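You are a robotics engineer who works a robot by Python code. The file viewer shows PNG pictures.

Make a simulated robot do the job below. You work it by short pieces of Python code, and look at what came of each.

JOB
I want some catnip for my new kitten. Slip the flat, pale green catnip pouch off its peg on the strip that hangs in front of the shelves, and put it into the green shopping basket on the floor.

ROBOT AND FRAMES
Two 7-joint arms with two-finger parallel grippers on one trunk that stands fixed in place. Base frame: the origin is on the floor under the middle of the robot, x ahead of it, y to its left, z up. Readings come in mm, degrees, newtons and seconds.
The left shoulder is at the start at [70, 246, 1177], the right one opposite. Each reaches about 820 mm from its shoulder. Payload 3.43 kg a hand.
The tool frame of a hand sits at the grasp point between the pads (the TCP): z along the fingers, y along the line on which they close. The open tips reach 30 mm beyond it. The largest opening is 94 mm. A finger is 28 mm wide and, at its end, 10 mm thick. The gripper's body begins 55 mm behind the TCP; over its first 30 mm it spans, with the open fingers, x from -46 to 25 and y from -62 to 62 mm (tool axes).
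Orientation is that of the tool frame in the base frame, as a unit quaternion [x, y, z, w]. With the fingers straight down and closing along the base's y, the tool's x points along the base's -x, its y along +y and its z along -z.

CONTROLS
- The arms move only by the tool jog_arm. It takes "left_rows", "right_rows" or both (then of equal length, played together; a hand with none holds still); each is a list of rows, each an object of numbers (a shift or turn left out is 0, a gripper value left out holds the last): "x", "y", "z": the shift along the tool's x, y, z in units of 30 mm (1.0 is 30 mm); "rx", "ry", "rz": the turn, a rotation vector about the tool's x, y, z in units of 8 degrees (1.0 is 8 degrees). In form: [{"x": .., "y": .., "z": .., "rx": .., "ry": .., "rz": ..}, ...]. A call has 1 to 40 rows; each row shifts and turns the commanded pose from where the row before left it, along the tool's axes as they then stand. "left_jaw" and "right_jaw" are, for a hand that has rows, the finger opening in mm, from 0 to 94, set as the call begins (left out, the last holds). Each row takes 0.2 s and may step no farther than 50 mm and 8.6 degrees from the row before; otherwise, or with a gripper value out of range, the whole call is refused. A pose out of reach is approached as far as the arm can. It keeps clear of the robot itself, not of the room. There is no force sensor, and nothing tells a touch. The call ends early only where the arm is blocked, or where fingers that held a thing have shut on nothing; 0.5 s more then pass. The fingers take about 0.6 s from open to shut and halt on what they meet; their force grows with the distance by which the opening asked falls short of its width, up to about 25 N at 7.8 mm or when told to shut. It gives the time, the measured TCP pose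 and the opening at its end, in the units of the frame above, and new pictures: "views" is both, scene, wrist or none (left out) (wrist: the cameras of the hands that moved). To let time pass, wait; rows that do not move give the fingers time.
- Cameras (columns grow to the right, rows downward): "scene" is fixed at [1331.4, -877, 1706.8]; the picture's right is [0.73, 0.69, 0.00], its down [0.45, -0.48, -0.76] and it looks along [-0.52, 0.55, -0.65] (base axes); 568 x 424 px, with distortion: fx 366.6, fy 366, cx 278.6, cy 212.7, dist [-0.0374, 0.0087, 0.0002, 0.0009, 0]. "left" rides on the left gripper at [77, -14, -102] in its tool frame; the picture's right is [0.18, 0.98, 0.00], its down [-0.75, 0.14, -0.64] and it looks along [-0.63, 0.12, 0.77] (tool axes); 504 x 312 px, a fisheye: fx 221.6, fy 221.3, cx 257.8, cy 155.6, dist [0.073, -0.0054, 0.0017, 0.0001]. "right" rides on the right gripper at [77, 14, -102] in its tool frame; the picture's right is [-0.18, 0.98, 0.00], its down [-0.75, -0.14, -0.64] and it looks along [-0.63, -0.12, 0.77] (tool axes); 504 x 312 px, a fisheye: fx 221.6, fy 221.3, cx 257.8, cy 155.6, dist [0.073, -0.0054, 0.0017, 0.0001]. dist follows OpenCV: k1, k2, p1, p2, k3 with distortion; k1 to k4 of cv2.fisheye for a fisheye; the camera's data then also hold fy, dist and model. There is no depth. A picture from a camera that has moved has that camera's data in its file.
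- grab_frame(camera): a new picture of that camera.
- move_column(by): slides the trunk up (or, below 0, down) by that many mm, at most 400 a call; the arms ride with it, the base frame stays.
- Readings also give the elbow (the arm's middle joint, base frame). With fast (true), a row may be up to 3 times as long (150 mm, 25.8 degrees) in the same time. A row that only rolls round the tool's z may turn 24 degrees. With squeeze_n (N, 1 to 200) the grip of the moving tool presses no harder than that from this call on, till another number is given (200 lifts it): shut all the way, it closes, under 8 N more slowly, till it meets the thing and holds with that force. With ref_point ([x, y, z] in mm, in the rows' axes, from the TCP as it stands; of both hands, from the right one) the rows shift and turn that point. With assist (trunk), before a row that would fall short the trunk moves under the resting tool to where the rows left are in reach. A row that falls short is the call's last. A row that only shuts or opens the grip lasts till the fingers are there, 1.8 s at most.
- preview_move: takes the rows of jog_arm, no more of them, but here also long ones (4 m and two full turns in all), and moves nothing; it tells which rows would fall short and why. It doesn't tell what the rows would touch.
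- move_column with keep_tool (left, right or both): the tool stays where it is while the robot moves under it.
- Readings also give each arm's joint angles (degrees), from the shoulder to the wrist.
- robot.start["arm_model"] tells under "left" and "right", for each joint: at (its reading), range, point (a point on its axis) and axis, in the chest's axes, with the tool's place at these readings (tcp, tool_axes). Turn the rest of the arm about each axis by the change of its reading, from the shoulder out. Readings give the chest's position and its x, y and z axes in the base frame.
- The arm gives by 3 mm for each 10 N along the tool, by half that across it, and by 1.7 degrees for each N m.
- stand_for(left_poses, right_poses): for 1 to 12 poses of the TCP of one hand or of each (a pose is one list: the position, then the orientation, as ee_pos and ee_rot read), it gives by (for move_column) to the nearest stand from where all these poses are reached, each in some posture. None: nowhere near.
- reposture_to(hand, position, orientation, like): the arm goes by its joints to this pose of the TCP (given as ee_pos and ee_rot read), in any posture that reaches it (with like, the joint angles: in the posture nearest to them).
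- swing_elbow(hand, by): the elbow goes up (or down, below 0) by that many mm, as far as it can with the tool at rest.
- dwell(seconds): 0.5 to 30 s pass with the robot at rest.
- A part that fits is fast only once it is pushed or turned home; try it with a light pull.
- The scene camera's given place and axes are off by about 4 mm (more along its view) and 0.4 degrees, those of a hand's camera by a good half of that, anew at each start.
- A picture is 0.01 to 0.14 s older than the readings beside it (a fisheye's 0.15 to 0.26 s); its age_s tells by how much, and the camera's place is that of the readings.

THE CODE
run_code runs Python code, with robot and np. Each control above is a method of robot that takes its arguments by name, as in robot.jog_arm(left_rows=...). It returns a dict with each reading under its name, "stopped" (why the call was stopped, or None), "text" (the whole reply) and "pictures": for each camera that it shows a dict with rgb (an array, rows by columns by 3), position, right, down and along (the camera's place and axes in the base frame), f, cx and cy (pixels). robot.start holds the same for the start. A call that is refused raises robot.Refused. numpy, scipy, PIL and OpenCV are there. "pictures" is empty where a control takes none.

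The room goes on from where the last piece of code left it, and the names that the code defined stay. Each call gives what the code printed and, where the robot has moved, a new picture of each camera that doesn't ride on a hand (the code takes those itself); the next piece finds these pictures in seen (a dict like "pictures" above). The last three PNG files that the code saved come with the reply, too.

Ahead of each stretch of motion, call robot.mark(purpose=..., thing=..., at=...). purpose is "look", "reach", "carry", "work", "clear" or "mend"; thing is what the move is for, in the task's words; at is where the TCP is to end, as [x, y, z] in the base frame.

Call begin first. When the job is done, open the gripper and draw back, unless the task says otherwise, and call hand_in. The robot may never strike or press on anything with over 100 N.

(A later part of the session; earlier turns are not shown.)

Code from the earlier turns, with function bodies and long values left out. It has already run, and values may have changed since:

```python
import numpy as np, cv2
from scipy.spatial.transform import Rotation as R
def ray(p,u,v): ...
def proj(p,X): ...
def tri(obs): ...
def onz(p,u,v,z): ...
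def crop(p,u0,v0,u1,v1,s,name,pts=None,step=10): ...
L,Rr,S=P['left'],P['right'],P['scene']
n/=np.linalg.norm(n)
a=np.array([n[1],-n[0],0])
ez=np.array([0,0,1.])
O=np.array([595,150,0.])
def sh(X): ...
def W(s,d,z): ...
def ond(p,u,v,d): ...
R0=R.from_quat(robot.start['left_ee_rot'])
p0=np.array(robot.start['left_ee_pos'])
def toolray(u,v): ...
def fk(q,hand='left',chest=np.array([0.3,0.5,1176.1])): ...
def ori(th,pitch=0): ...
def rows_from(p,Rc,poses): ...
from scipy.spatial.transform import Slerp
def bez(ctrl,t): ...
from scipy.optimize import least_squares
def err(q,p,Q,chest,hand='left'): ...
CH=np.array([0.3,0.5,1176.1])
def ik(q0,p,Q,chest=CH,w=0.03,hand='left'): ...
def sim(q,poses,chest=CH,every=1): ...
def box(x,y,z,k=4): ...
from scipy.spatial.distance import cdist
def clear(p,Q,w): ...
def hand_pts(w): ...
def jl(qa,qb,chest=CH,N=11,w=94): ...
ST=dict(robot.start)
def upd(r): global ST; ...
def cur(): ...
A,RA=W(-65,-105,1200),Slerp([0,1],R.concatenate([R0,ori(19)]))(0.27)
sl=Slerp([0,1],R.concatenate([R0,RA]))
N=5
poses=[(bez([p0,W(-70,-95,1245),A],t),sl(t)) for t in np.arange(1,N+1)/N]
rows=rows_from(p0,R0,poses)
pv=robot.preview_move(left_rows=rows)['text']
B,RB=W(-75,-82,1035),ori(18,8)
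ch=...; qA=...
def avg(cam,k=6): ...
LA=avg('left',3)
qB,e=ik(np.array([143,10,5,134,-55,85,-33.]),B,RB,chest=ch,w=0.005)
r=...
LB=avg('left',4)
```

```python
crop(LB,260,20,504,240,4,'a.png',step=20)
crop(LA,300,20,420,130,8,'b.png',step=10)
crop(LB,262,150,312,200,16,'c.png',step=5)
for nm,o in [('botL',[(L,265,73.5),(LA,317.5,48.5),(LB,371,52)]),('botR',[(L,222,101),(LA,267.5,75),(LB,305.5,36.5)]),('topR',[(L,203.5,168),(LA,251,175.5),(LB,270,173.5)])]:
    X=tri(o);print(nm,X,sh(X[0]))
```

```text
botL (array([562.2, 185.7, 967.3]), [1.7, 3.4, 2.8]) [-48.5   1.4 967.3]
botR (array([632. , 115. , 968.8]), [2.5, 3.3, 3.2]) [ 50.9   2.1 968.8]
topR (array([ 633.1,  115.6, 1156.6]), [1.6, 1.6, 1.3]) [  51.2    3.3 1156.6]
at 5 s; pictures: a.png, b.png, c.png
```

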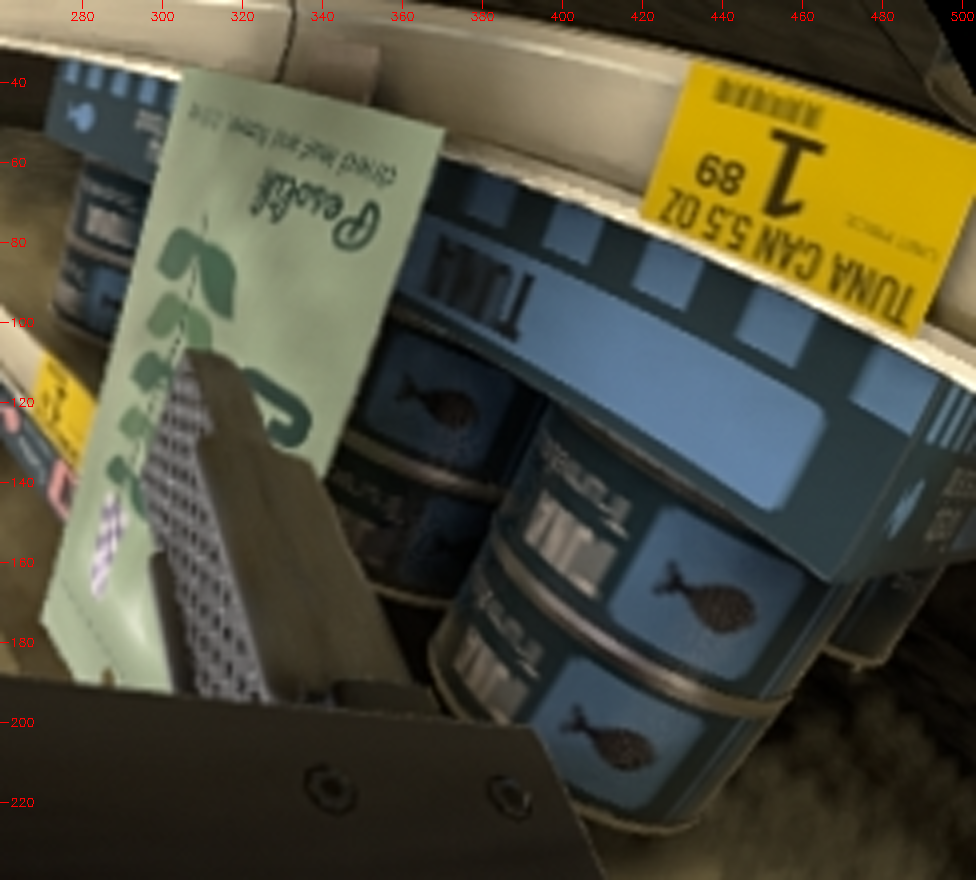

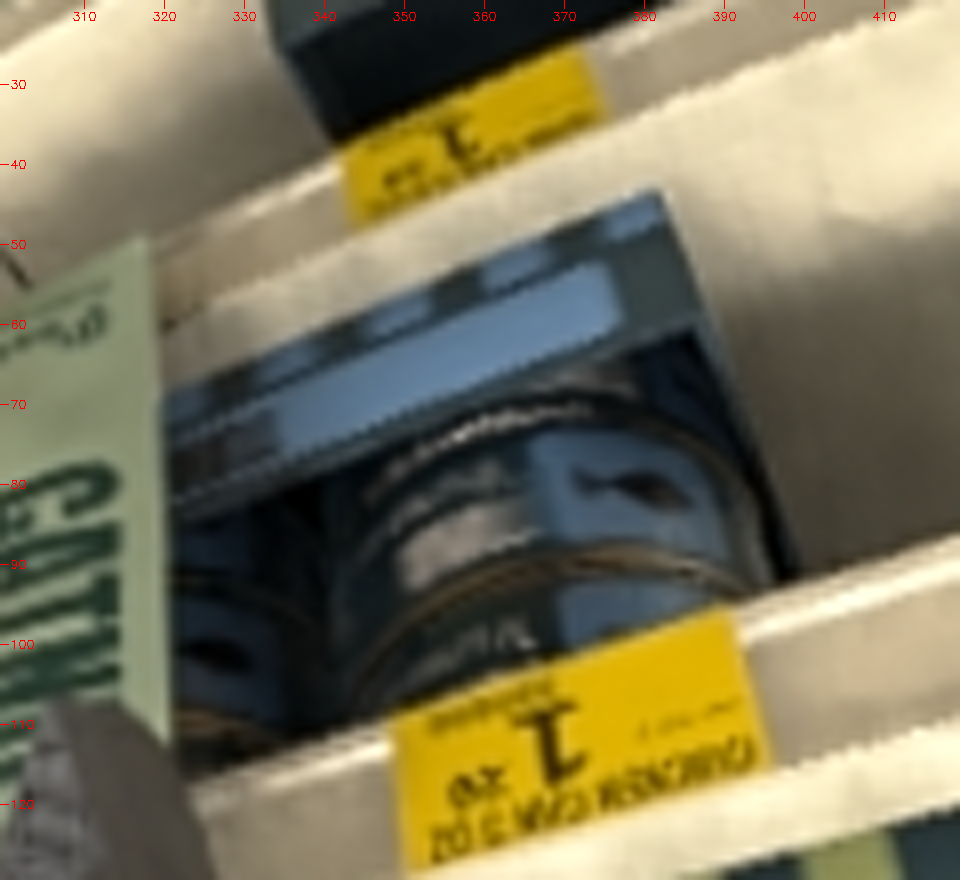

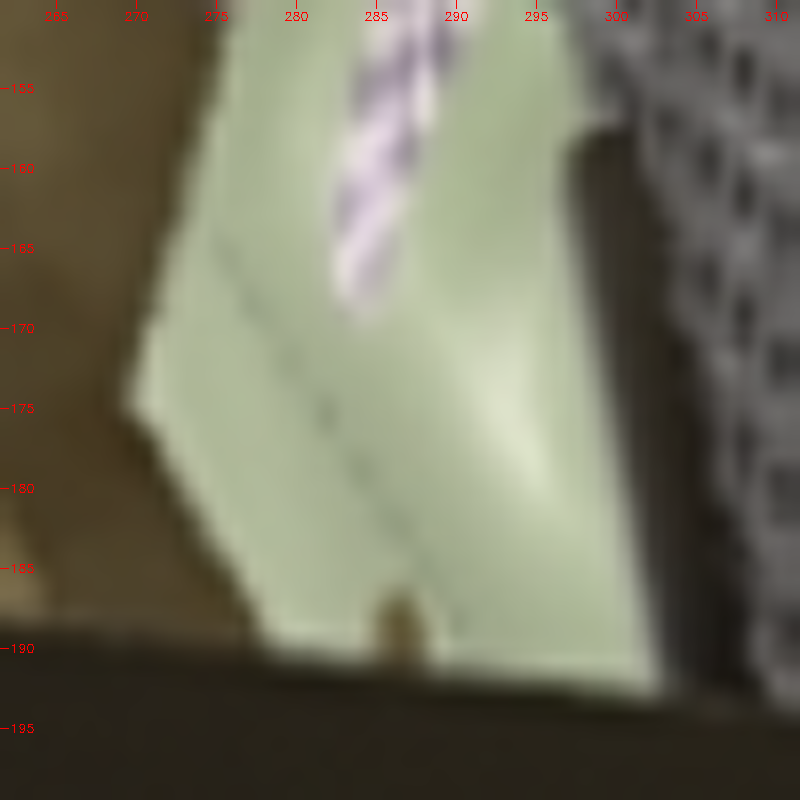

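```python
def adj(p,x):
    M=np.stack([p['right'],p['down'],p['along']],1);M2=M@R.from_rotvec(np.radians(x[3:6])).as_matrix()
    q=dict(p);q['position']=p['position']+M@x[:3];q['right'],q['down'],q['along']=M2.T;return q
V={'L':L,'A':LA,'B':LB,'R':Rr}
OBS={'botL':[('L',265,73.5),('A',317.5,48.5),('B',370.5,51.5),('R',467.5,47)],
'botR':[('L',222,101),('A',267.5,75),('B',305,36),('R',437.5,78)],
'topR':[('L',203.5,168),('A',251,175.5),('B',269.3,174.8)],
'flower':[('L',223,143),('A',270.5,149),('B',284,168),('R',502,105)],
'stem':[('A',281,77.5),('B',310.5,73),('R',458.5,71)],
'hole':[('L',235,144.3),('A',282.7,158)],'tip':[('L',228.5,142.5),('A',276.4,160.3)],
'tray':[('A',386.5,60),('B',467,164)],'lab1':[('A',376.5,60),('B',455,147)],'lab2':[('A',375,52),('B',466,121)],
'fish':[('A',381,81),('B',441,173)],'tail':[('A',372,79.5),('B',426,163.5)],'fish2':[('A',326,101.5),('B',373,122)],
'tagT':[('A',342,38),('B',432,34)],'tagC1':[('L',326,84),('A',391,95.5)],'tagC2':[('L',293,103),('A',348,109)]}
def bundle(V,OBS):
    names=list(OBS);X0=np.array([tri([(V[c],u,v) for c,u,v in OBS[k]])[0] for k in names]);vs=list(V)
    def cams(x):return {c:adj(V[c],(x[:6] if c!='R' else 0)+x[6+6*i:12+6*i]) for i,c in enumerate(vs)}
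    m=6+6*len(vs)
    def f(x):
        C=cams(x);X=x[m:].reshape(-1,3);r=[x[:3]/2.2,x[3:6]/.25]
        for i,c in enumerate(vs):
            s=(2.5,.3) if c=='R' else (.6,.1);r+=[x[6+6*i:9+6*i]/s[0],x[9+6*i:12+6*i]/s[1]]
        for k,Xk in zip(names,X):
            for c,u,v in OBS[k]:r.append((proj(C[c],Xk)[0]-[u,v])/.7)
        return np.concatenate(r)
    s=least_squares(f,np.r_[np.zeros(m),X0.ravel()],loss='soft_l1');print('cost',s.cost,'mount',s.x[:6])
    PT=dict(zip(names,s.x[m:].reshape(-1,3)))
    for k in names:print(k,sh(PT[k]))
    return s.x[:6],cams(s.x),PT
mo,C,PT=bundle(V,OBS)
dh=sh(PT['hole'])[1]
for nm,u,v in [('hole bottom',283.5,154.8),('hole top',282,162),('hole left',286,157.5),('peg in hole',281.5,160)]:print(nm,sh(ond(C['A'],u,v,dh)))
print('topL',sh(ond(C['L'],270.5,132,dh)))
def ons(p,u,v,s):
    o,r=ray(p,u,v);return o+r*((O-o)@a+s)/(r@a)
sp=sh(PT['tip'])[0]
for nm,c,u,v in [('root','L',241,152),('uptip','L',208.5,162.5),('upbend','L',214,164),('uproot','L',236,185),('bend','A',278,158.5),('bendB','B',286.3,187.5)]:print(nm,sh(ons(C[c],u,v,sp)))
La=adj(L,mo)
for u,v in [(188,89),(332,112),(215,92),(305.5,107)]:
    o,d=ray(La,u,v);o=R0.inv().apply(o-p0);d=R0.inv().apply(d);print(o+d*(30-o[2])/d[2])
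```

```text
cost 14.793370404044088 mount [ 1.016  0.164  0.631 -0.097  0.252 -0.048]
botL [-49.6   3.7 967.5]
botR [ 49.7   4.8 968.6]
topR [  48.5    4.5 1157.7]
flower [  20.9    5.1 1125.2]
stem [  13.4   -0.6 1002.8]
hole [  -0.3    4.8 1143.1]
tip [   0.2   -6.  1151.2]
tray [-137.7   38.1 1009.3]
lab1 [-124.8   36.4 1004.2]
lab2 [-123.6   36.   985.5]
fish [-121.2   52.1 1030. ]
tail [-109.5   44.4 1029. ]
fish2 [ -35.4   55.9 1030. ]
tagT [-84.2  20.1 941.9]
tagC1 [-130.4   21.3 1087. ]
tagC2 [ -78.2   23.2 1085.7]
hole bottom [  -1.2    4.8 1139.1]
hole top [  -0.1    4.8 1148.4]
hole left [  -5.3    4.8 1143.6]
peg in hole [   1.     4.8 1145.6]
topL [ -50.2    4.8 1157.1]
root [   0.2   17.8 1144.6]
uptip [   0.2  -28.1 1207. ]
upbend [   0.2  -21.1 1202.7]
uproot [   0.2   14.2 1202.9]
bend [   0.2   -2.9 1147.4]
bendB [   0.2    3.3 1139.5]
[ 14.419 -47.749  30.   ]
[15.701 48.919 30.   ]
[ 14.888 -30.158  30.   ]
[15.301 29.585 30.   ]
at 5 s; pictures: none, as the robot has not moved
```

```python
def go(poses,purpose,thing,jaw=None,**kw):
    p,Q=cur();rows=rows_from(p,Q,poses)
    pv=robot.preview_move(left_rows=rows)['text']
    if pv!='every row is in reach':print('NOT RUN',pv);return
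    robot.mark(purpose=purpose,thing=thing,at=[float(x) for x in poses[-1][0]])
    if jaw is not None:kw['left_jaw']=jaw
    r=upd(robot.jog_arm(left_rows=rows,**kw));p,Q=cur()
    print('err',sh(p)-sh(poses[-1][0]),np.degrees((poses[-1][1].inv()*Q).as_rotvec()).round(2));return r
def path(ctrl,Q1,N):
    p,Q=cur();sl=Slerp([0,1],R.concatenate([Q,Q1]))
    return [(bez([p]+list(ctrl),t),sl(t)) for t in np.arange(1,N+1)/N]
Rg=ori(16);H=W(0,3.5,1045);pre=H-Rg.apply([0,0,88]);gr=H-Rg.apply([0,0,47])
poses=path([W(-88,-55,1040),H-Rg.apply([0,0,104]),pre],Rg,7)
for p,Q in poses:print(sh(p),clear(p,Q,46))
sim(np.array(ST['left_joint angles']),poses+[(gr,Rg)])
go(poses,'reach','catnip pouch',jaw=46)
LC=avg('left',4);LCa=adj(LC,mo)
p,Q=cur()
crop(LCa,150,0,450,220,4,'a.png',step=20,pts=[PT['botL'],PT['botR'],PT['topR'],PT['tip'],W(-50,4,1031),p+Q.apply([14,23,30]),p+Q.apply([14,-23,30])])
S2=avg('scene',4);crop(S2,255,0,355,170,6,'b.png',pts=[PT['botL'],PT['botR'],PT['topR'],PT['tip'],p])
```

```text
[ -81.7  -70.8 1036.9] {'fing': -30.0, 'body': -40.0, 'cam': -83.0, 'pouch': 29, 'peg': 172}
[ -86.   -59.1 1039.1] {'fing': -18.0, 'body': -28.0, 'cam': -71.0, 'pouch': 22, 'peg': 171}
[ -89.5  -48.1 1041. ] {'fing': -7.0, 'body': -17.0, 'cam': -59.0, 'pouch': 19, 'peg': 167}
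[ -91.5  -38.3 1042.6] {'fing': 2.0, 'body': -7.0, 'cam': -49.0, 'pouch': 18, 'peg': 165}
[ -91.7  -30.1 1043.9] {'fing': 10.0, 'body': 2.0, 'cam': -40.0, 'pouch': 19, 'peg': 162}
[ -89.6  -24.1 1044.7] {'fing': 16.0, 'body': 8.0, 'cam': -34.0, 'pouch': 19, 'peg': 160}
[ -84.6  -20.8 1045. ] {'fing': 19.0, 'body': 11.0, 'cam': -30.0, 'pouch': 17, 'peg': 158}
1 [143.  12.   2. 139. -58.  88. -33.] 0.0 tcp [ -81.7  -70.8 1036.9] elb [-341.9 -129.4 1385.6] wr [-261.5 -127.9 1059.6]
2 [143.  13.   0. 138. -62.  89. -32.] 0.0 tcp [ -86.   -59.1 1039.1] elb [-347.1 -124.6 1383.8] wr [-266.5 -115.5 1057.9]
3 [143.  14.  -2. 137. -65.  90. -31.] 0.0 tcp [ -89.5  -48.1 1041. ] elb [-351.6 -120.  1381.6] wr [-270.5 -103.7 1056.1]
4 [142.  15.  -3. 135. -67.  90. -31.] 0.0 tcp [ -91.5  -38.3 1042.6] elb [-355.  -115.6 1378.8] wr [-273.1  -93.1 1054. ]
5 [142.  16.  -4. 134. -69.  91. -30.] 0.0 tcp [ -91.7  -30.1 1043.9] elb [-357.1 -111.5 1375.6] wr [-273.7  -84.2 1051.5]
6 [141.  16.  -4. 132. -71.  92. -30.] 0.0 tcp [ -89.6  -24.1 1044.7] elb [-357.5 -107.6 1371.8] wr [-271.9  -77.3 1048.5]
7 [140.  17.  -3. 131. -71.  93. -30.] 0.0 tcp [ -84.6  -20.8 1045. ] elb [-355.8 -104.1 1367.5] wr [-267.2  -73.1 1045. ]
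8 [137.  14.   1. 124. -65.  88. -27.] 0.0 tcp [ -45.2   -9.5 1045. ] elb [-335.  -106.5 1360.1] wr [-227.8  -61.8 1045. ]
stopped None t 6.8 tcp [ -82.9  -20.7 1044.1] grip 46.2 q [139.2, 16.8, -3.0, 130.1, -71.0, 92.4, -30.2] elb [-354.7 -105.  1368.2] chest [0.5, 0.6, 1176.0]
err [ 1.7  0.1 -0.9] [-0.14  0.06 -0.1 ]
at 7 s; pictures: scene, a.png, b.png
```

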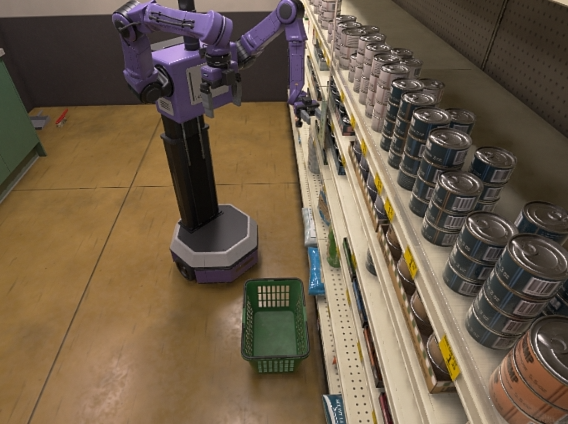

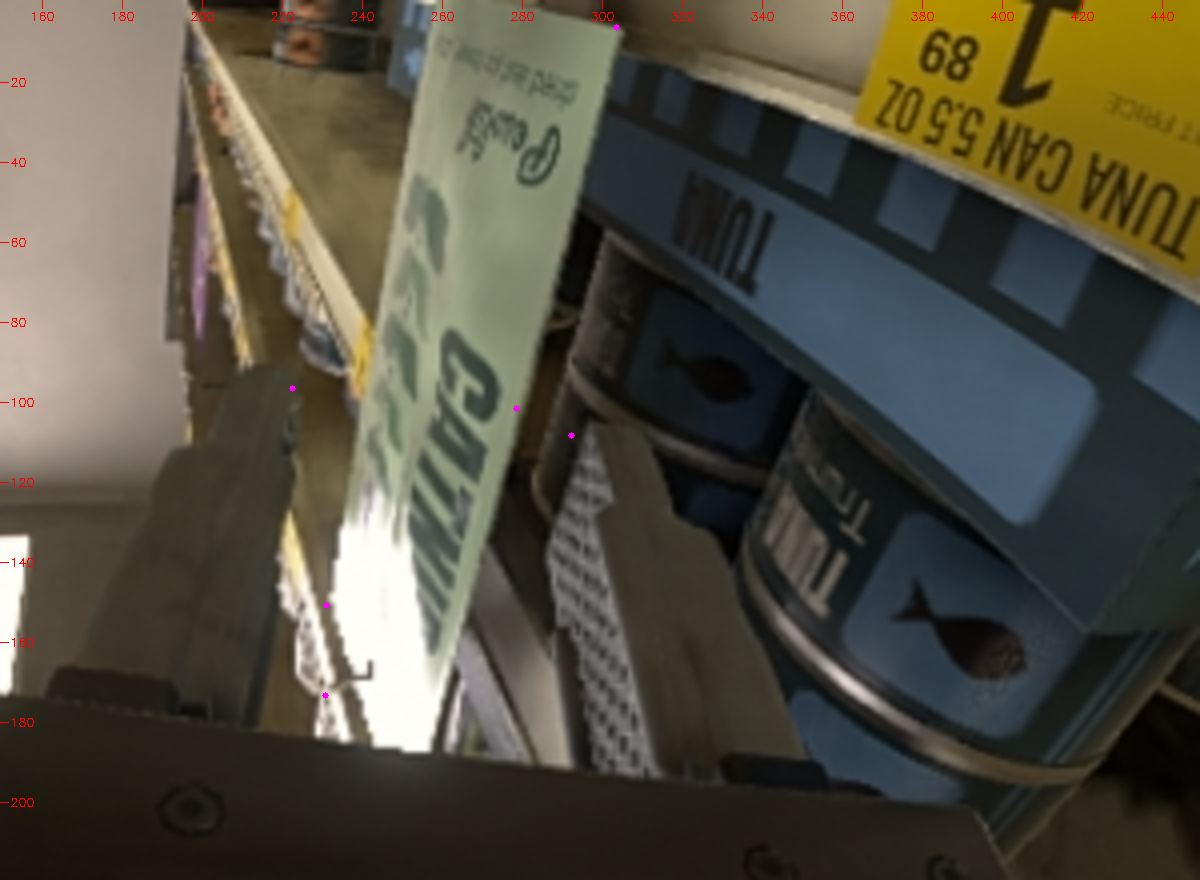

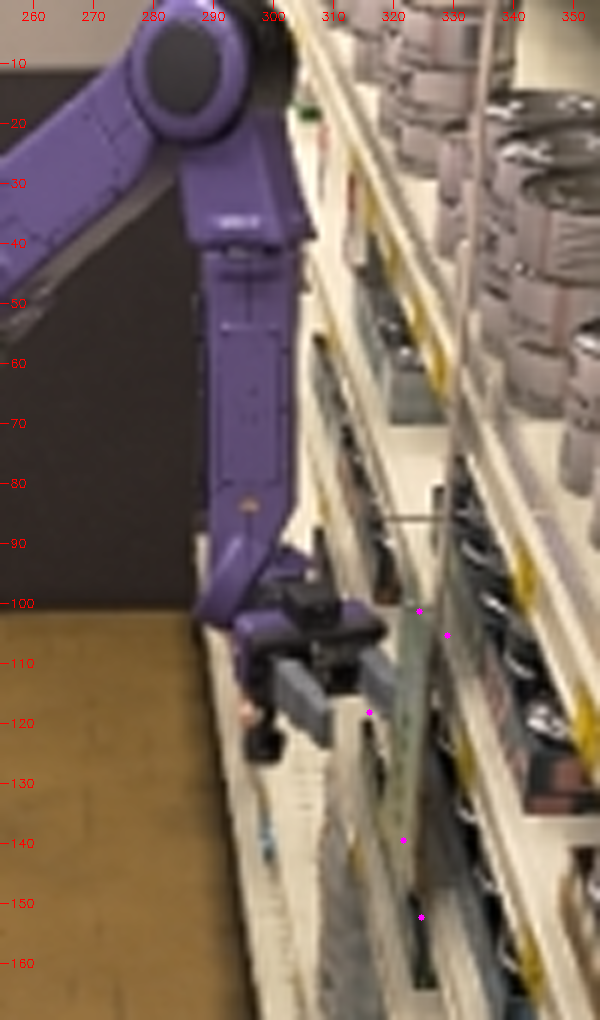

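```python
crop(LCa,215,140,275,195,16,'c.png',step=5,pts=[PT['tip'],PT['hole'],PT['topR']])
p,Q=cur();print('edge in tool',Q.inv().apply(ons(LCa,279,101,-50)-p))
go(path([gr],Rg,4),'reach','catnip pouch')
LD=avg('left',4);LDa=adj(LD,mo);p,Q=cur()
crop(LDa,150,0,450,220,4,'a.png',step=20,pts=[PT['botL'],PT['botR'],PT['topR'],PT['tip'],W(-50,4,1031),W(-50,4,1000)])
S3=avg('scene',4);crop(S3,285,60,355,170,10,'b.png')
```

```text
edge in tool [13.543 14.69  38.508]
stopped None t 8.1 tcp [ -44.4   -8.4 1045.5] grip 46.2 q [136.7, 13.9, 1.2, 123.8, -65.2, 87.6, -26.3] elb [-334.1 -107.9 1364.7] chest [0.5, 0.3, 1176.0]
err [0.8 1.1 0.5] [ 0.01  0.06 -0.1 ]
at 8 s; pictures: scene, c.png, a.png, b.png
```

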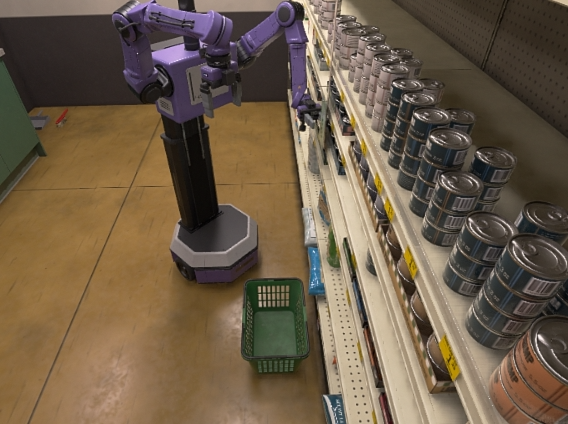

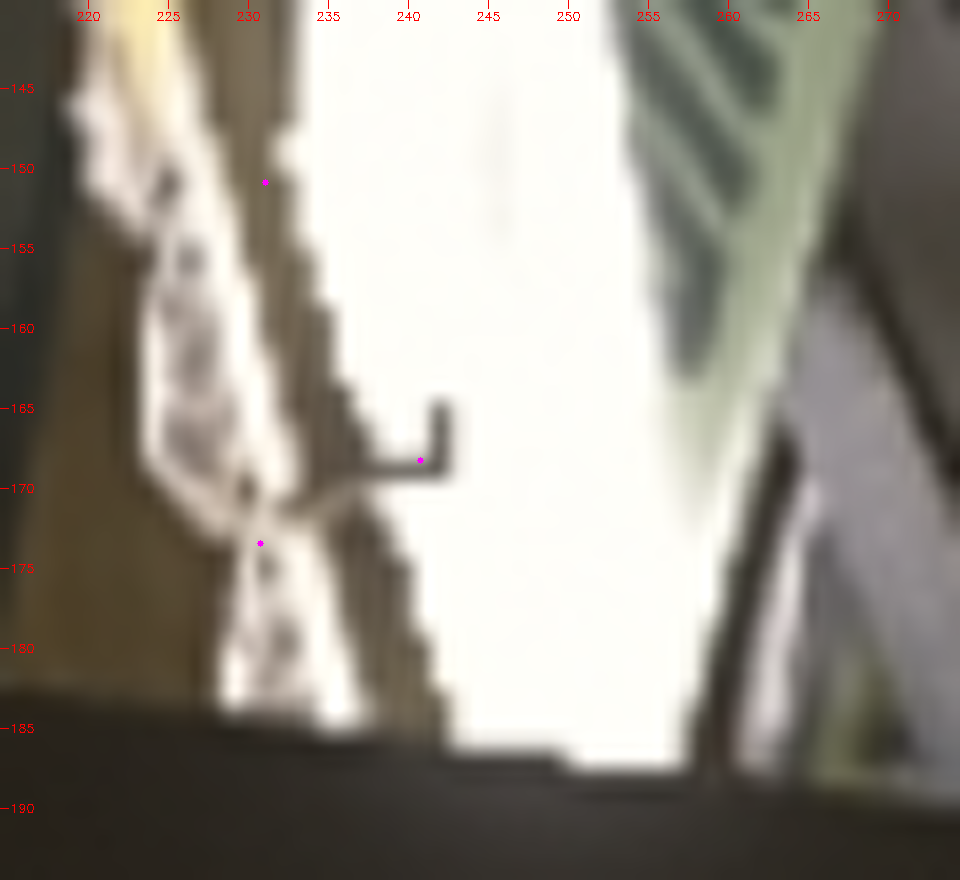

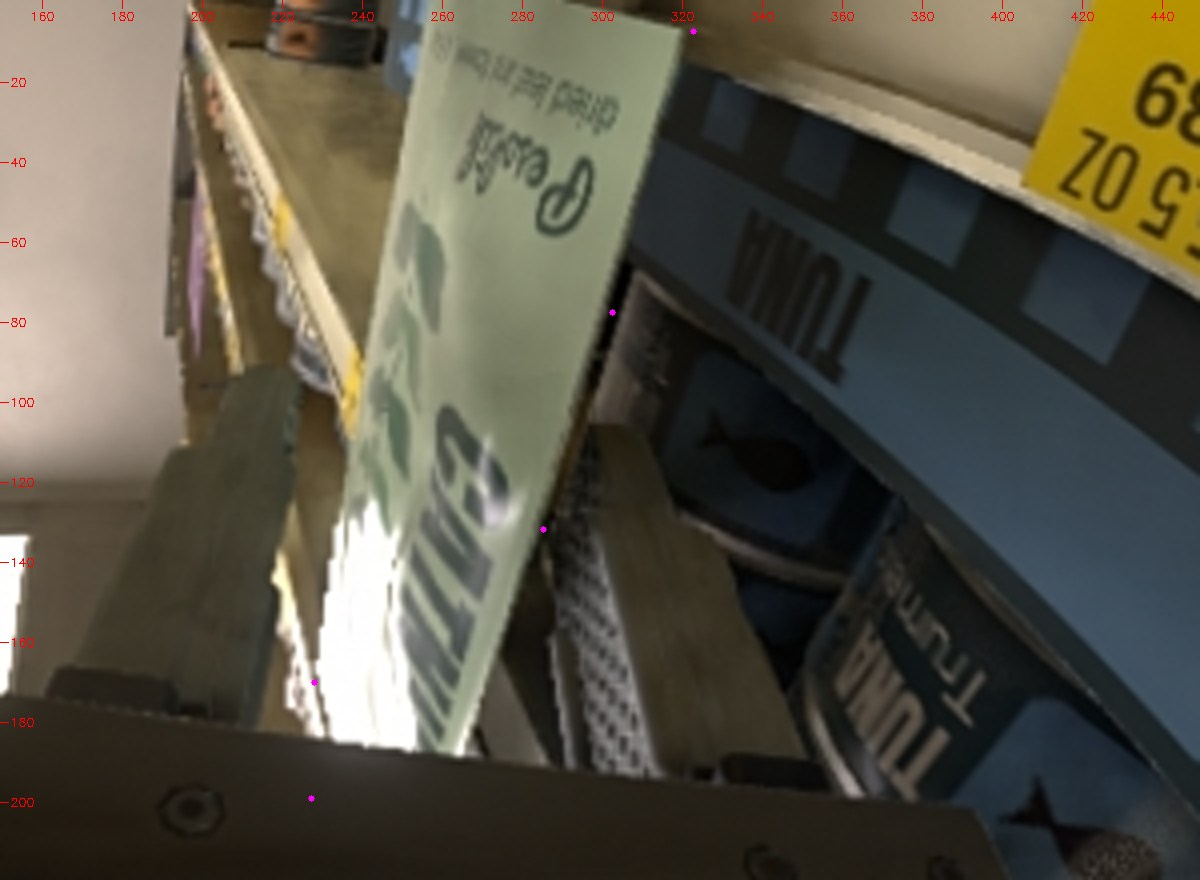

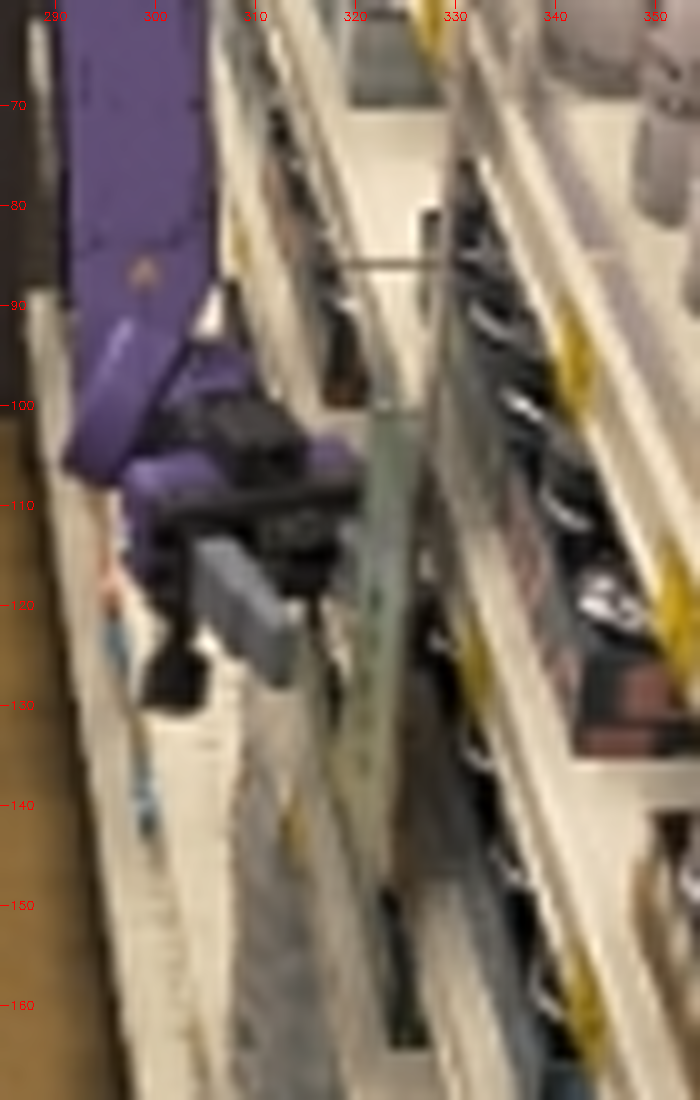

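```python
robot.mark(purpose='reach',thing='catnip pouch',at=[float(x) for x in cur()[0]])
r=upd(robot.jog_arm(left_rows=[dict(x=0)],left_jaw=0,squeeze_n=7.5))
LE=avg('left',4);LEa=adj(LE,mo);p,Q=cur()
crop(LEa,150,0,450,220,4,'a.png',step=20,pts=[p+Q.apply([77,0,-3]),p+Q.apply([77,0,96]),p+Q.apply([-112,0,96]),p+Q.apply([30,0,-3])])
S4=avg('scene',4);crop(S4,285,60,355,170,10,'b.png')
Rr2=avg('right',3);crop(Rr2,400,0,504,180,6,'c.png')
```

```text
stopped None t 11.2 tcp [ -44.3   -8.5 1045. ] grip 6.1 q [136.6, 13.9, 1.2, 123.7, -65.1, 87.5, -26.3] elb [-334.1 -107.9 1364.7] chest [0.3, 0.5, 1176.0]
at 14 s; pictures: scene, a.png, b.png, c.png
```

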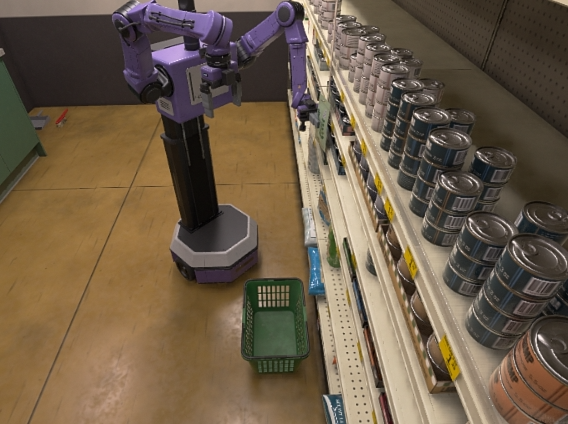

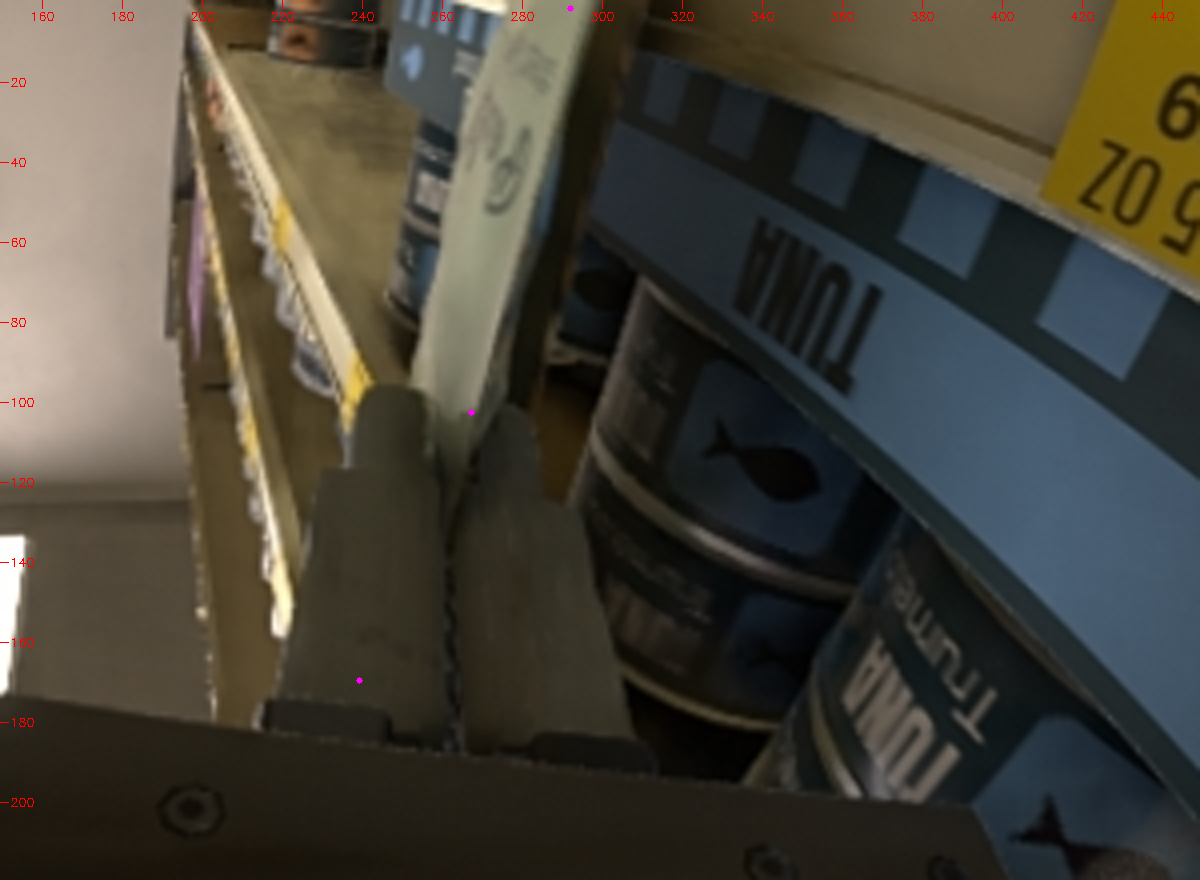

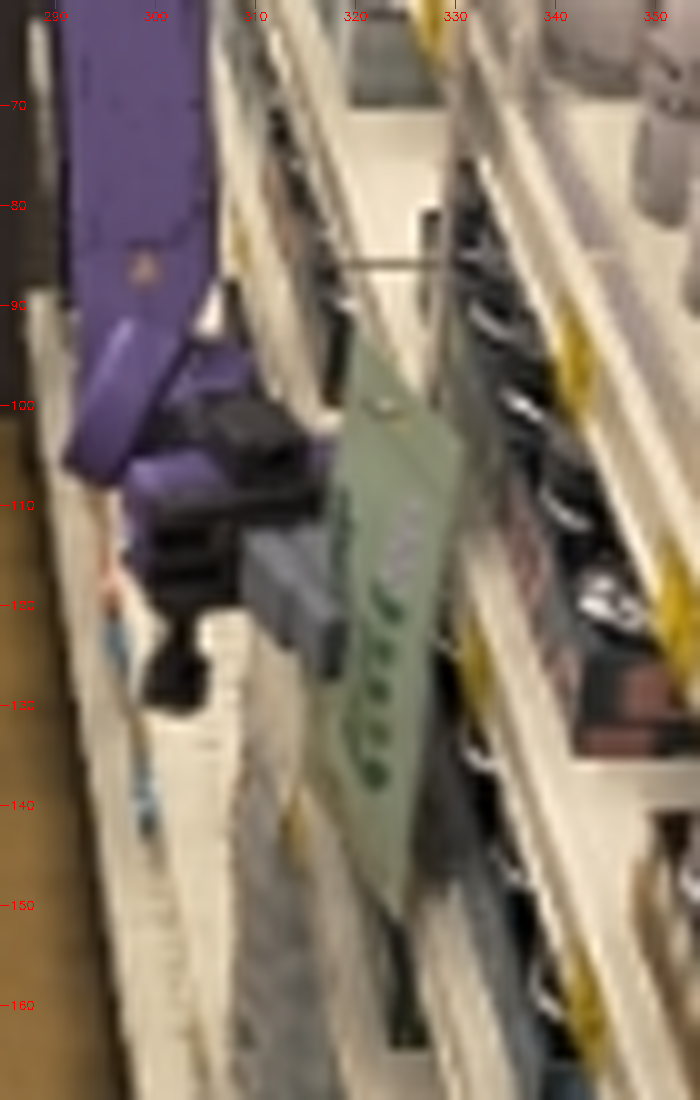

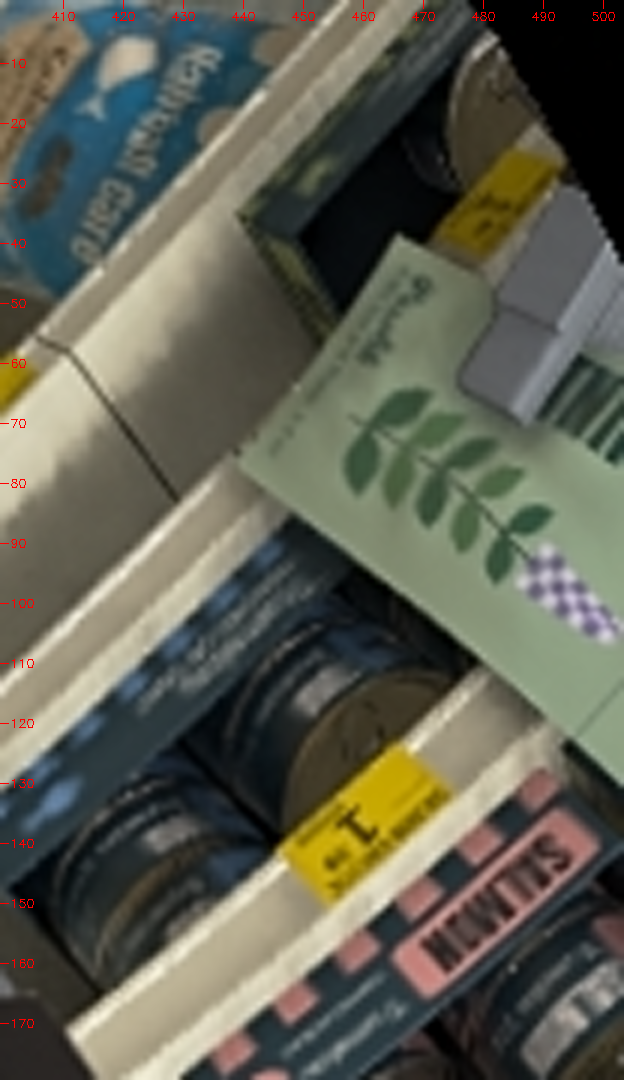

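```python
pg,Qg=cur()
poses=[(pg+dd*n+dz*ez,Qg) for dd,dz in [(-0.5,2),(-2.5,3.5),(-5,4.8),(-7.5,6.5),(-10,8),(-13,9.2),(-17,10),(-23,10.5)]]
go(poses,'work','catnip pouch',squeeze_n=15)
LF=avg('left',3);LFa=adj(LF,mo);p,Q=cur()
crop(LFa,150,0,450,220,3,'a.png',step=20)
S5=avg('scene',4);crop(S5,285,60,355,170,10,'b.png')
Rr3=avg('right',2);crop(Rr3,400,0,504,180,5,'c.png')
```

```text
stopped None t 19.3 tcp [ -46.5  -32.1 1056.4] grip 5.4 q [139.6, 12.9, 2.9, 128.2, -62.4, 88.0, -28.5] elb [-338.7 -116.6 1372.7] chest [0.2, 0.4, 1176.0]
err [-2.2 -0.6  0.9] [-0.08 -0.02 -0.08]
at 21 s; pictures: scene, a.png, b.png, c.png
```

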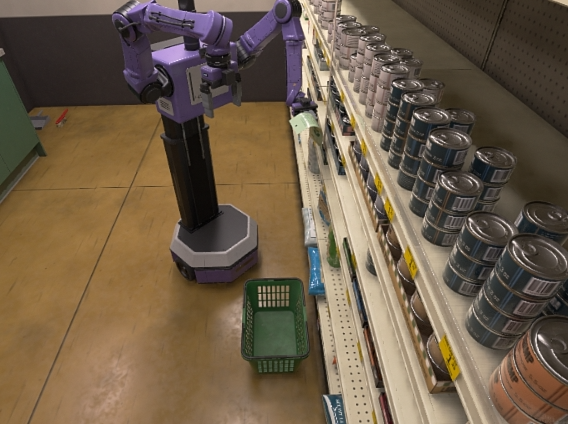

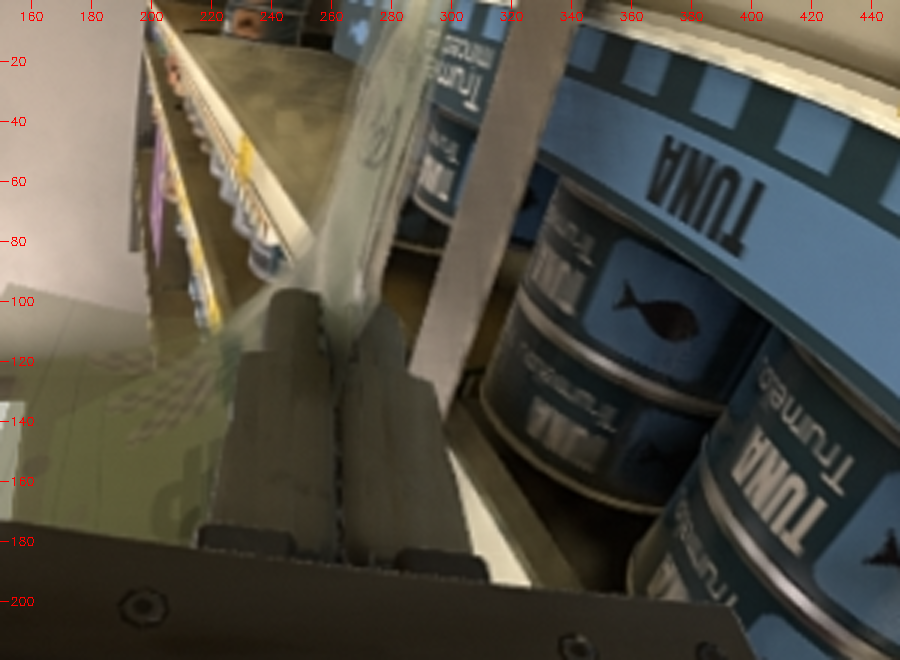

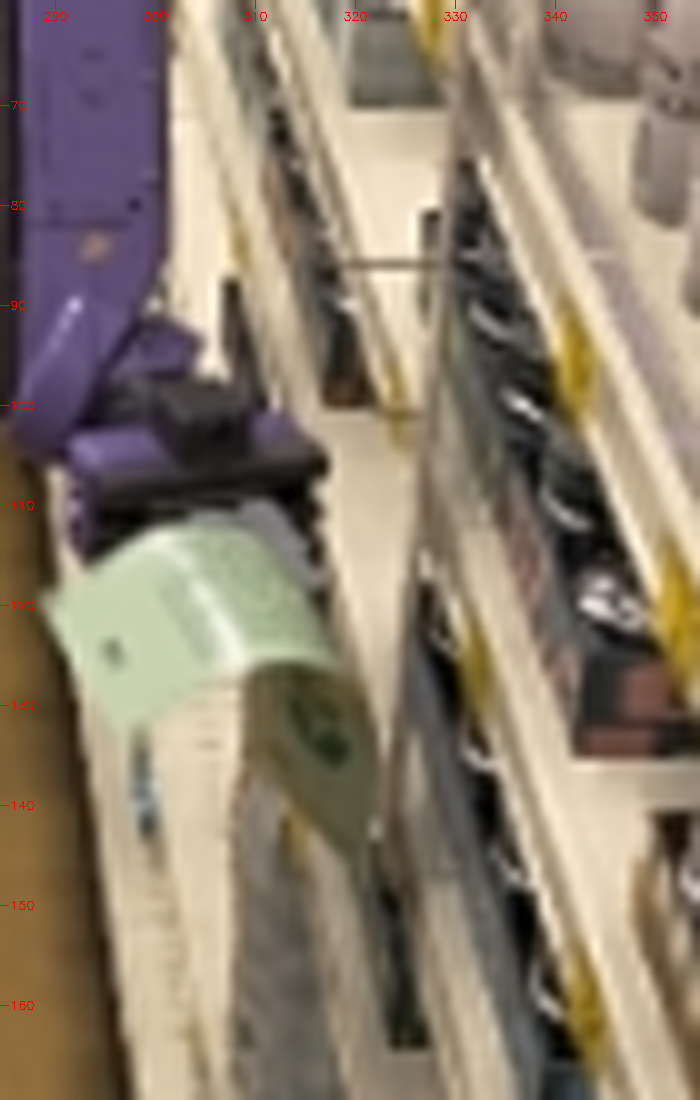

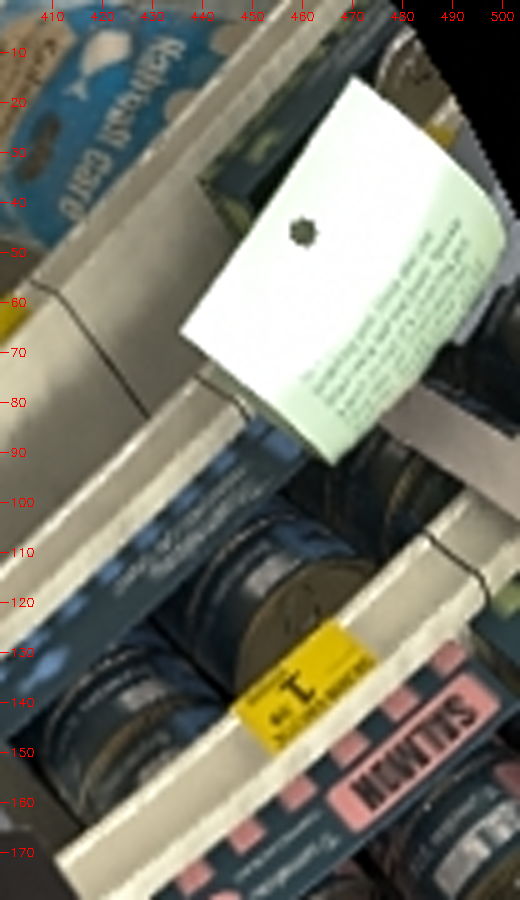

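```python
for u,v in [(253,311),(293,311),(273,310),(253,350),(296,350)]:print('floor',sh(onz(S,u,v,8)))
for u,v in [(244,44),(271,61),(305,18)]:print('floorR',sh(onz(Rr,u,v,8)))
for u,v in [(273,280.5),(273,277),(245.5,300),(302,300),(243.5,340),(306,340),(273,355)]:print('rim',sh(onz(S,u,v,240)))
def basket_pts():
    out=[]
    for z in np.linspace(0,243,18):
        f=z/243;s0=105+(72-105)*f;s1=447+(478-447)*f;d0=-300+(-324+300)*f;d1=-86+(-62+86)*f
        for s in np.linspace(s0,s1,30):out+=[W(s,d0,z),W(s,d1,z)]
        for d in np.linspace(d0,d1,20):out+=[W(s0,d,z),W(s1,d,z)]
    out+=[W(52,d,243) for d in np.linspace(-324,-62,20)]
    return np.array(out)
BK=basket_pts();CL=CH-[0,0,750]
pp=box((-113,78),(0,0),(-3,96),5)
qn=np.array(ST['left_joint angles'])
def evalpose(p,Q,qg,chest=CL):
    q,e=ik(qg,p,Q,chest,w=0.01);pts=fk(q,'left',chest)[2]
    fa=np.linspace(pts[4],pts[5],12);Hh={k:round(cdist(Q.apply(v)+p,BK).min()) for k,v in hand_pts(50).items()}
    pw=sh(Q.apply(pp)+p)
    return q.round(0),round(e,1),'reach',round(np.linalg.norm(pts[5]-pts[1])),'fore',round(cdist(fa,BK).min()),Hh,pw.min(0),pw.max(0)
for th,pt,ro in [(10,65,60),(10,70,75),(15,70,45),(30,65,60),(40,68,70),(10,65,90),(50,65,70),(0,70,45)]:
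    Q=ori(th,pt)*R.from_rotvec([0,0,-np.radians(ro)])
    c=Q.apply(pp);p=W(0,-193-((c@n).max()+(c@n).min())/2,22-c[:,2].min())
    wr=p-Q.apply([0,0,190]);w=sh(wr);s=-435+np.sqrt(603**2-(w[1]+309)**2-(w[2]-427)**2);p=p+a*(s-w[0])
    print(th,pt,ro,sh(p),*evalpose(p,Q,np.array([95,-15,0,40,90,60,-130.])))
LF=robot.grab_frame(camera='left')['pictures']['left'];crop(LF,0,0,504,312,2,'a.png',step=50)
S5=robot.grab_frame(camera='scene')['pictures']['scene'];crop(S5,275,60,355,170,8,'b.png')
```

```text
floor [ 100.7 -310.3    8. ]
floor [103.9 -93.8   8. ]
floor [  95.8 -202.     8. ]
floor [ 327.8 -302.2    8. ]
floor [330.9 -89.1   8. ]
floorR [ 451.4 -280.9    8. ]
floorR [444.8 -87.7   8. ]
floorR [118.5 -87.8   8. ]
rim [  78.7 -199.5  240. ]
rim [  56.3 -199.4  240. ]
rim [ 195.1 -332.   240. ]
rim [199.2 -60.9 240. ]
rim [ 406.  -330.1  240. ]
rim [410.  -56.7 240. ]
rim [ 477.6 -201.4  240. ]
10 65 60 [ 227.3 -212.7  125.5] [  96.  -23.   42.   42.  112.   46. -109.] 0.0 reach 603 fore 83 {'fing': 69, 'body': 54, 'cam': 3} [ 203.  -285.6   22. ] [ 300.7 -100.4  152.1]
10 70 75 [ 211.9 -213.1  119.1] [ 96. -23.  41.  42. 114.  51. -98.] 0.0 reach 603 fore 83 {'fing': 67, 'body': 49, 'cam': 3} [ 205.3 -290.8   22. ] [252.3 -95.2 131.9]
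15 70 45 [ 213.8 -212.1  131.1] [  97.  -23.   43.   42.  110.   54. -122.] 0.0 reach 603 fore 94 {'fing': 65, 'body': 50, 'cam': 6} [ 177. -279.   22.] [ 297.4 -107.   161.2]
30 65 60 [ 221.4 -219.9  125.5] [ 92. -23.  52.  42.  84.  58. -81.] 0.0 reach 603 fore 83 {'fing': 66, 'body': 30, 'cam': 3} [ 215.8 -296.7   22. ] [259.7 -89.3 152.1]
40 68 70 [ 206.8 -220.4  121. ] [ 91. -23.  54.  42.  80.  65. -64.] 0.0 reach 603 fore 79 {'fing': 51, 'body': 26, 'cam': 2} [ 165.1 -293.1   22. ] [262.5 -92.9 138.3]
10 65 90 [ 223.5 -213.6  109. ] [ 94. -23.  41.  42. 111.  45. -78.] 0.0 reach 603 fore 68 {'fing': 71, 'body': 48, 'cam': 2} [ 202.6 -290.7   22. ] [277.  -95.3 111.7]
50 65 70 [ 203.9 -222.8  120.3] [ 88. -23.  60.  42.  64.  72. -53.] 0.0 reach 603 fore 64 {'fing': 39, 'body': 12, 'cam': 1} [ 144.2 -289.4   22. ] [270.6 -96.6 139.3]
0 70 45 [ 212.3 -205.4  131.1] [  96.  -20.   45.   42.  115.   53. -143.] 0.0 reach 603 fore 92 {'fing': 66, 'body': 50, 'cam': 16} [ 159.5 -260.5   22. ] [ 320.2 -125.5  161.2]
at 21 s; pictures: a.png, b.png
```

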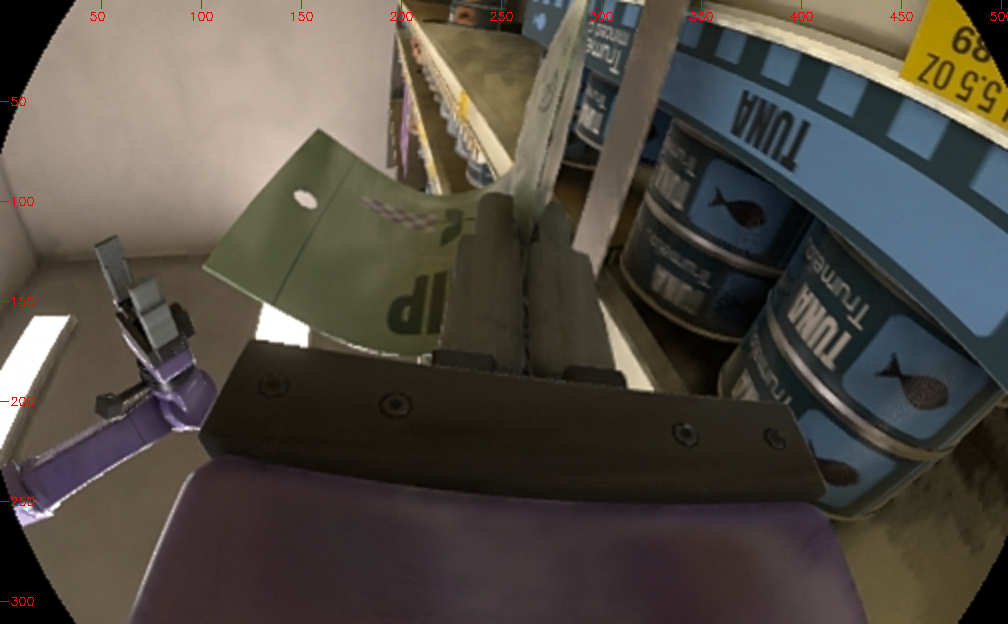

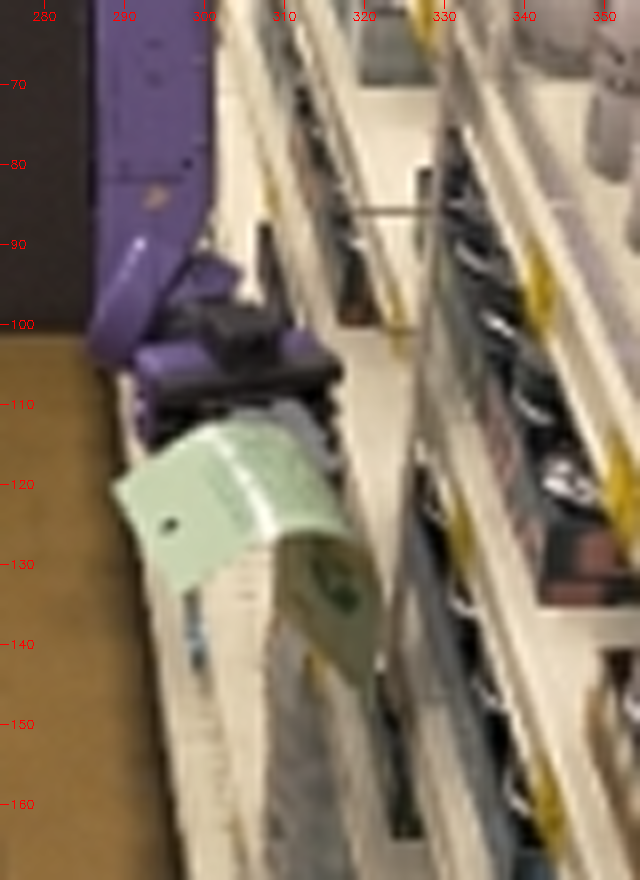

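```python
from scipy.spatial import cKDTree
def basket_pts():
    out=[]
    for z in np.linspace(0,243,30):
        f=z/243;s0=100+(78-100)*f;s1=450+(478-450)*f;d0=-303+(-328+303)*f;d1=-90+(-62+90)*f
        for s in np.linspace(s0,s1,50):out+=[W(s,d0,z),W(s,d1,z)]
        for d in np.linspace(d0,d1,35):out+=[W(s0,d,z),W(s1,d,z)]
        out+=[W(s0+9,d0+9,z),W(s0+9,d1-9,z)]
    out+=[W(55,d,243) for d in np.linspace(-324,-62,30)]
    return np.array(out)
BK=basket_pts();T=cKDTree(BK);HP=hand_pts(40);res=[];PW=None
for th in (-30,-15,0,15,30):
  for pt in (60,65,70,75,80):
    for ro in range(-15,181,15):
      Q=ori(th,pt)*R.from_rotvec([0,0,-np.radians(ro)]);c=Q.apply(pp);HH={k:Q.apply(v) for k,v in HP.items()}
      for d in (-220,-205,-190,-175,-160):
        p=W(0,d,20-c[:,2].min());w=sh(p-Q.apply([0,0,190]));s=-435+np.sqrt(606**2-(w[1]+309)**2-(w[2]-427)**2);p=p+a*(s-w[0])
        wr=p-Q.apply([0,0,190]);so=W(-435,-309,427);el=(so+wr)/2+[0,0,50]
        fo=T.query(np.linspace(el,wr,15))[0].min();hc=min(T.query(v+p)[0].min() for v in HH.values());pw=sh(c+p)
        pc=min(pw[:,0].min()-100,pw[:,1].min()+303,-90-pw[:,1].max())
        res.append((round(min(fo-50,hc,pc+10)),th,pt,ro,d,round(fo),round(hc),round(pc),p,Q))
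for ro in range(-15,181,15):
    b=max([x for x in res if x[3]==ro],key=lambda x:x[0]);print(b[:8],sh(b[8]),ik(np.array([95,-5,10,40,90,60,-170.+ro]),b[8],b[9],CL,w=.01)[0].round(0))
```

```text
(15, 15, 60, -15, -220, 86, 15, 77) [ 247.  -220.   140.8] [  93.  -23.   50.   40.   94.   48. -172.]
(17, 30, 60, 0, -190, 87, 17, 27) [ 236.9 -190.   142.1] [  94.  -23.   48.   40.   88.   53. -141.]
(20, 15, 60, 15, -205, 85, 20, 50) [ 245.1 -205.   140.8] [  94.  -23.   46.   40.  102.   45. -144.]
(22, 15, 65, 30, -190, 86, 22, 12) [ 228.6 -190.   135.6] [  95.  -22.   44.   40.  107.   49. -136.]
(22, 0, 60, 45, -190, 73, 22, 20) [ 239.4 -190.   130.7] [  91.  -17.   50.   40.  109.   42. -139.]
(15, -15, 60, 60, -205, 65, 15, 29) [ 232.3 -205.   122.6] [  88.  -15.   56.   40.  112.   45. -147.]
(20, -15, 70, 75, -205, 74, 20, 16) [ 206.9 -205.   117.1] [  91.  -17.   52.   40.  112.   55. -133.]
(17, 30, 80, 90, -205, 81, 17, 9) [ 180.  -205.   114.5] [ 95. -23.  43.  40. 109.  66. -69.]
(25, 30, 75, 105, -205, 84, 25, 16) [ 195.6 -205.   120.3] [ 94. -23.  45.  40. 103.  63. -50.]
(34, 30, 65, 120, -205, 84, 35, 30) [ 224.2 -205.   130.9] [ 92. -23.  50.  40.  88.  57. -24.]
(42, 15, 65, 135, -205, 92, 49, 40) [ 231.9 -205.   140.8] [ 96. -23.  45.  40. 107.  50. -30.]
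(48, 0, 65, 150, -220, 99, 48, 44) [ 235.2 -220.   148.4] [ 95. -21.  50.  40. 109.  51. -34.]
(51, 15, 60, 165, -205, 101, 60, 48) [ 248.4 -205.   157.7] [ 96. -23.  46.  40. 103.  47.   4.]
(52, 0, 60, 180, -220, 102, 54, 51) [ 250.5 -220.   159.6] [ 95. -21.  51.  40. 109.  45.  -2.]
at 21 s; pictures: none, as the robot has not moved
```

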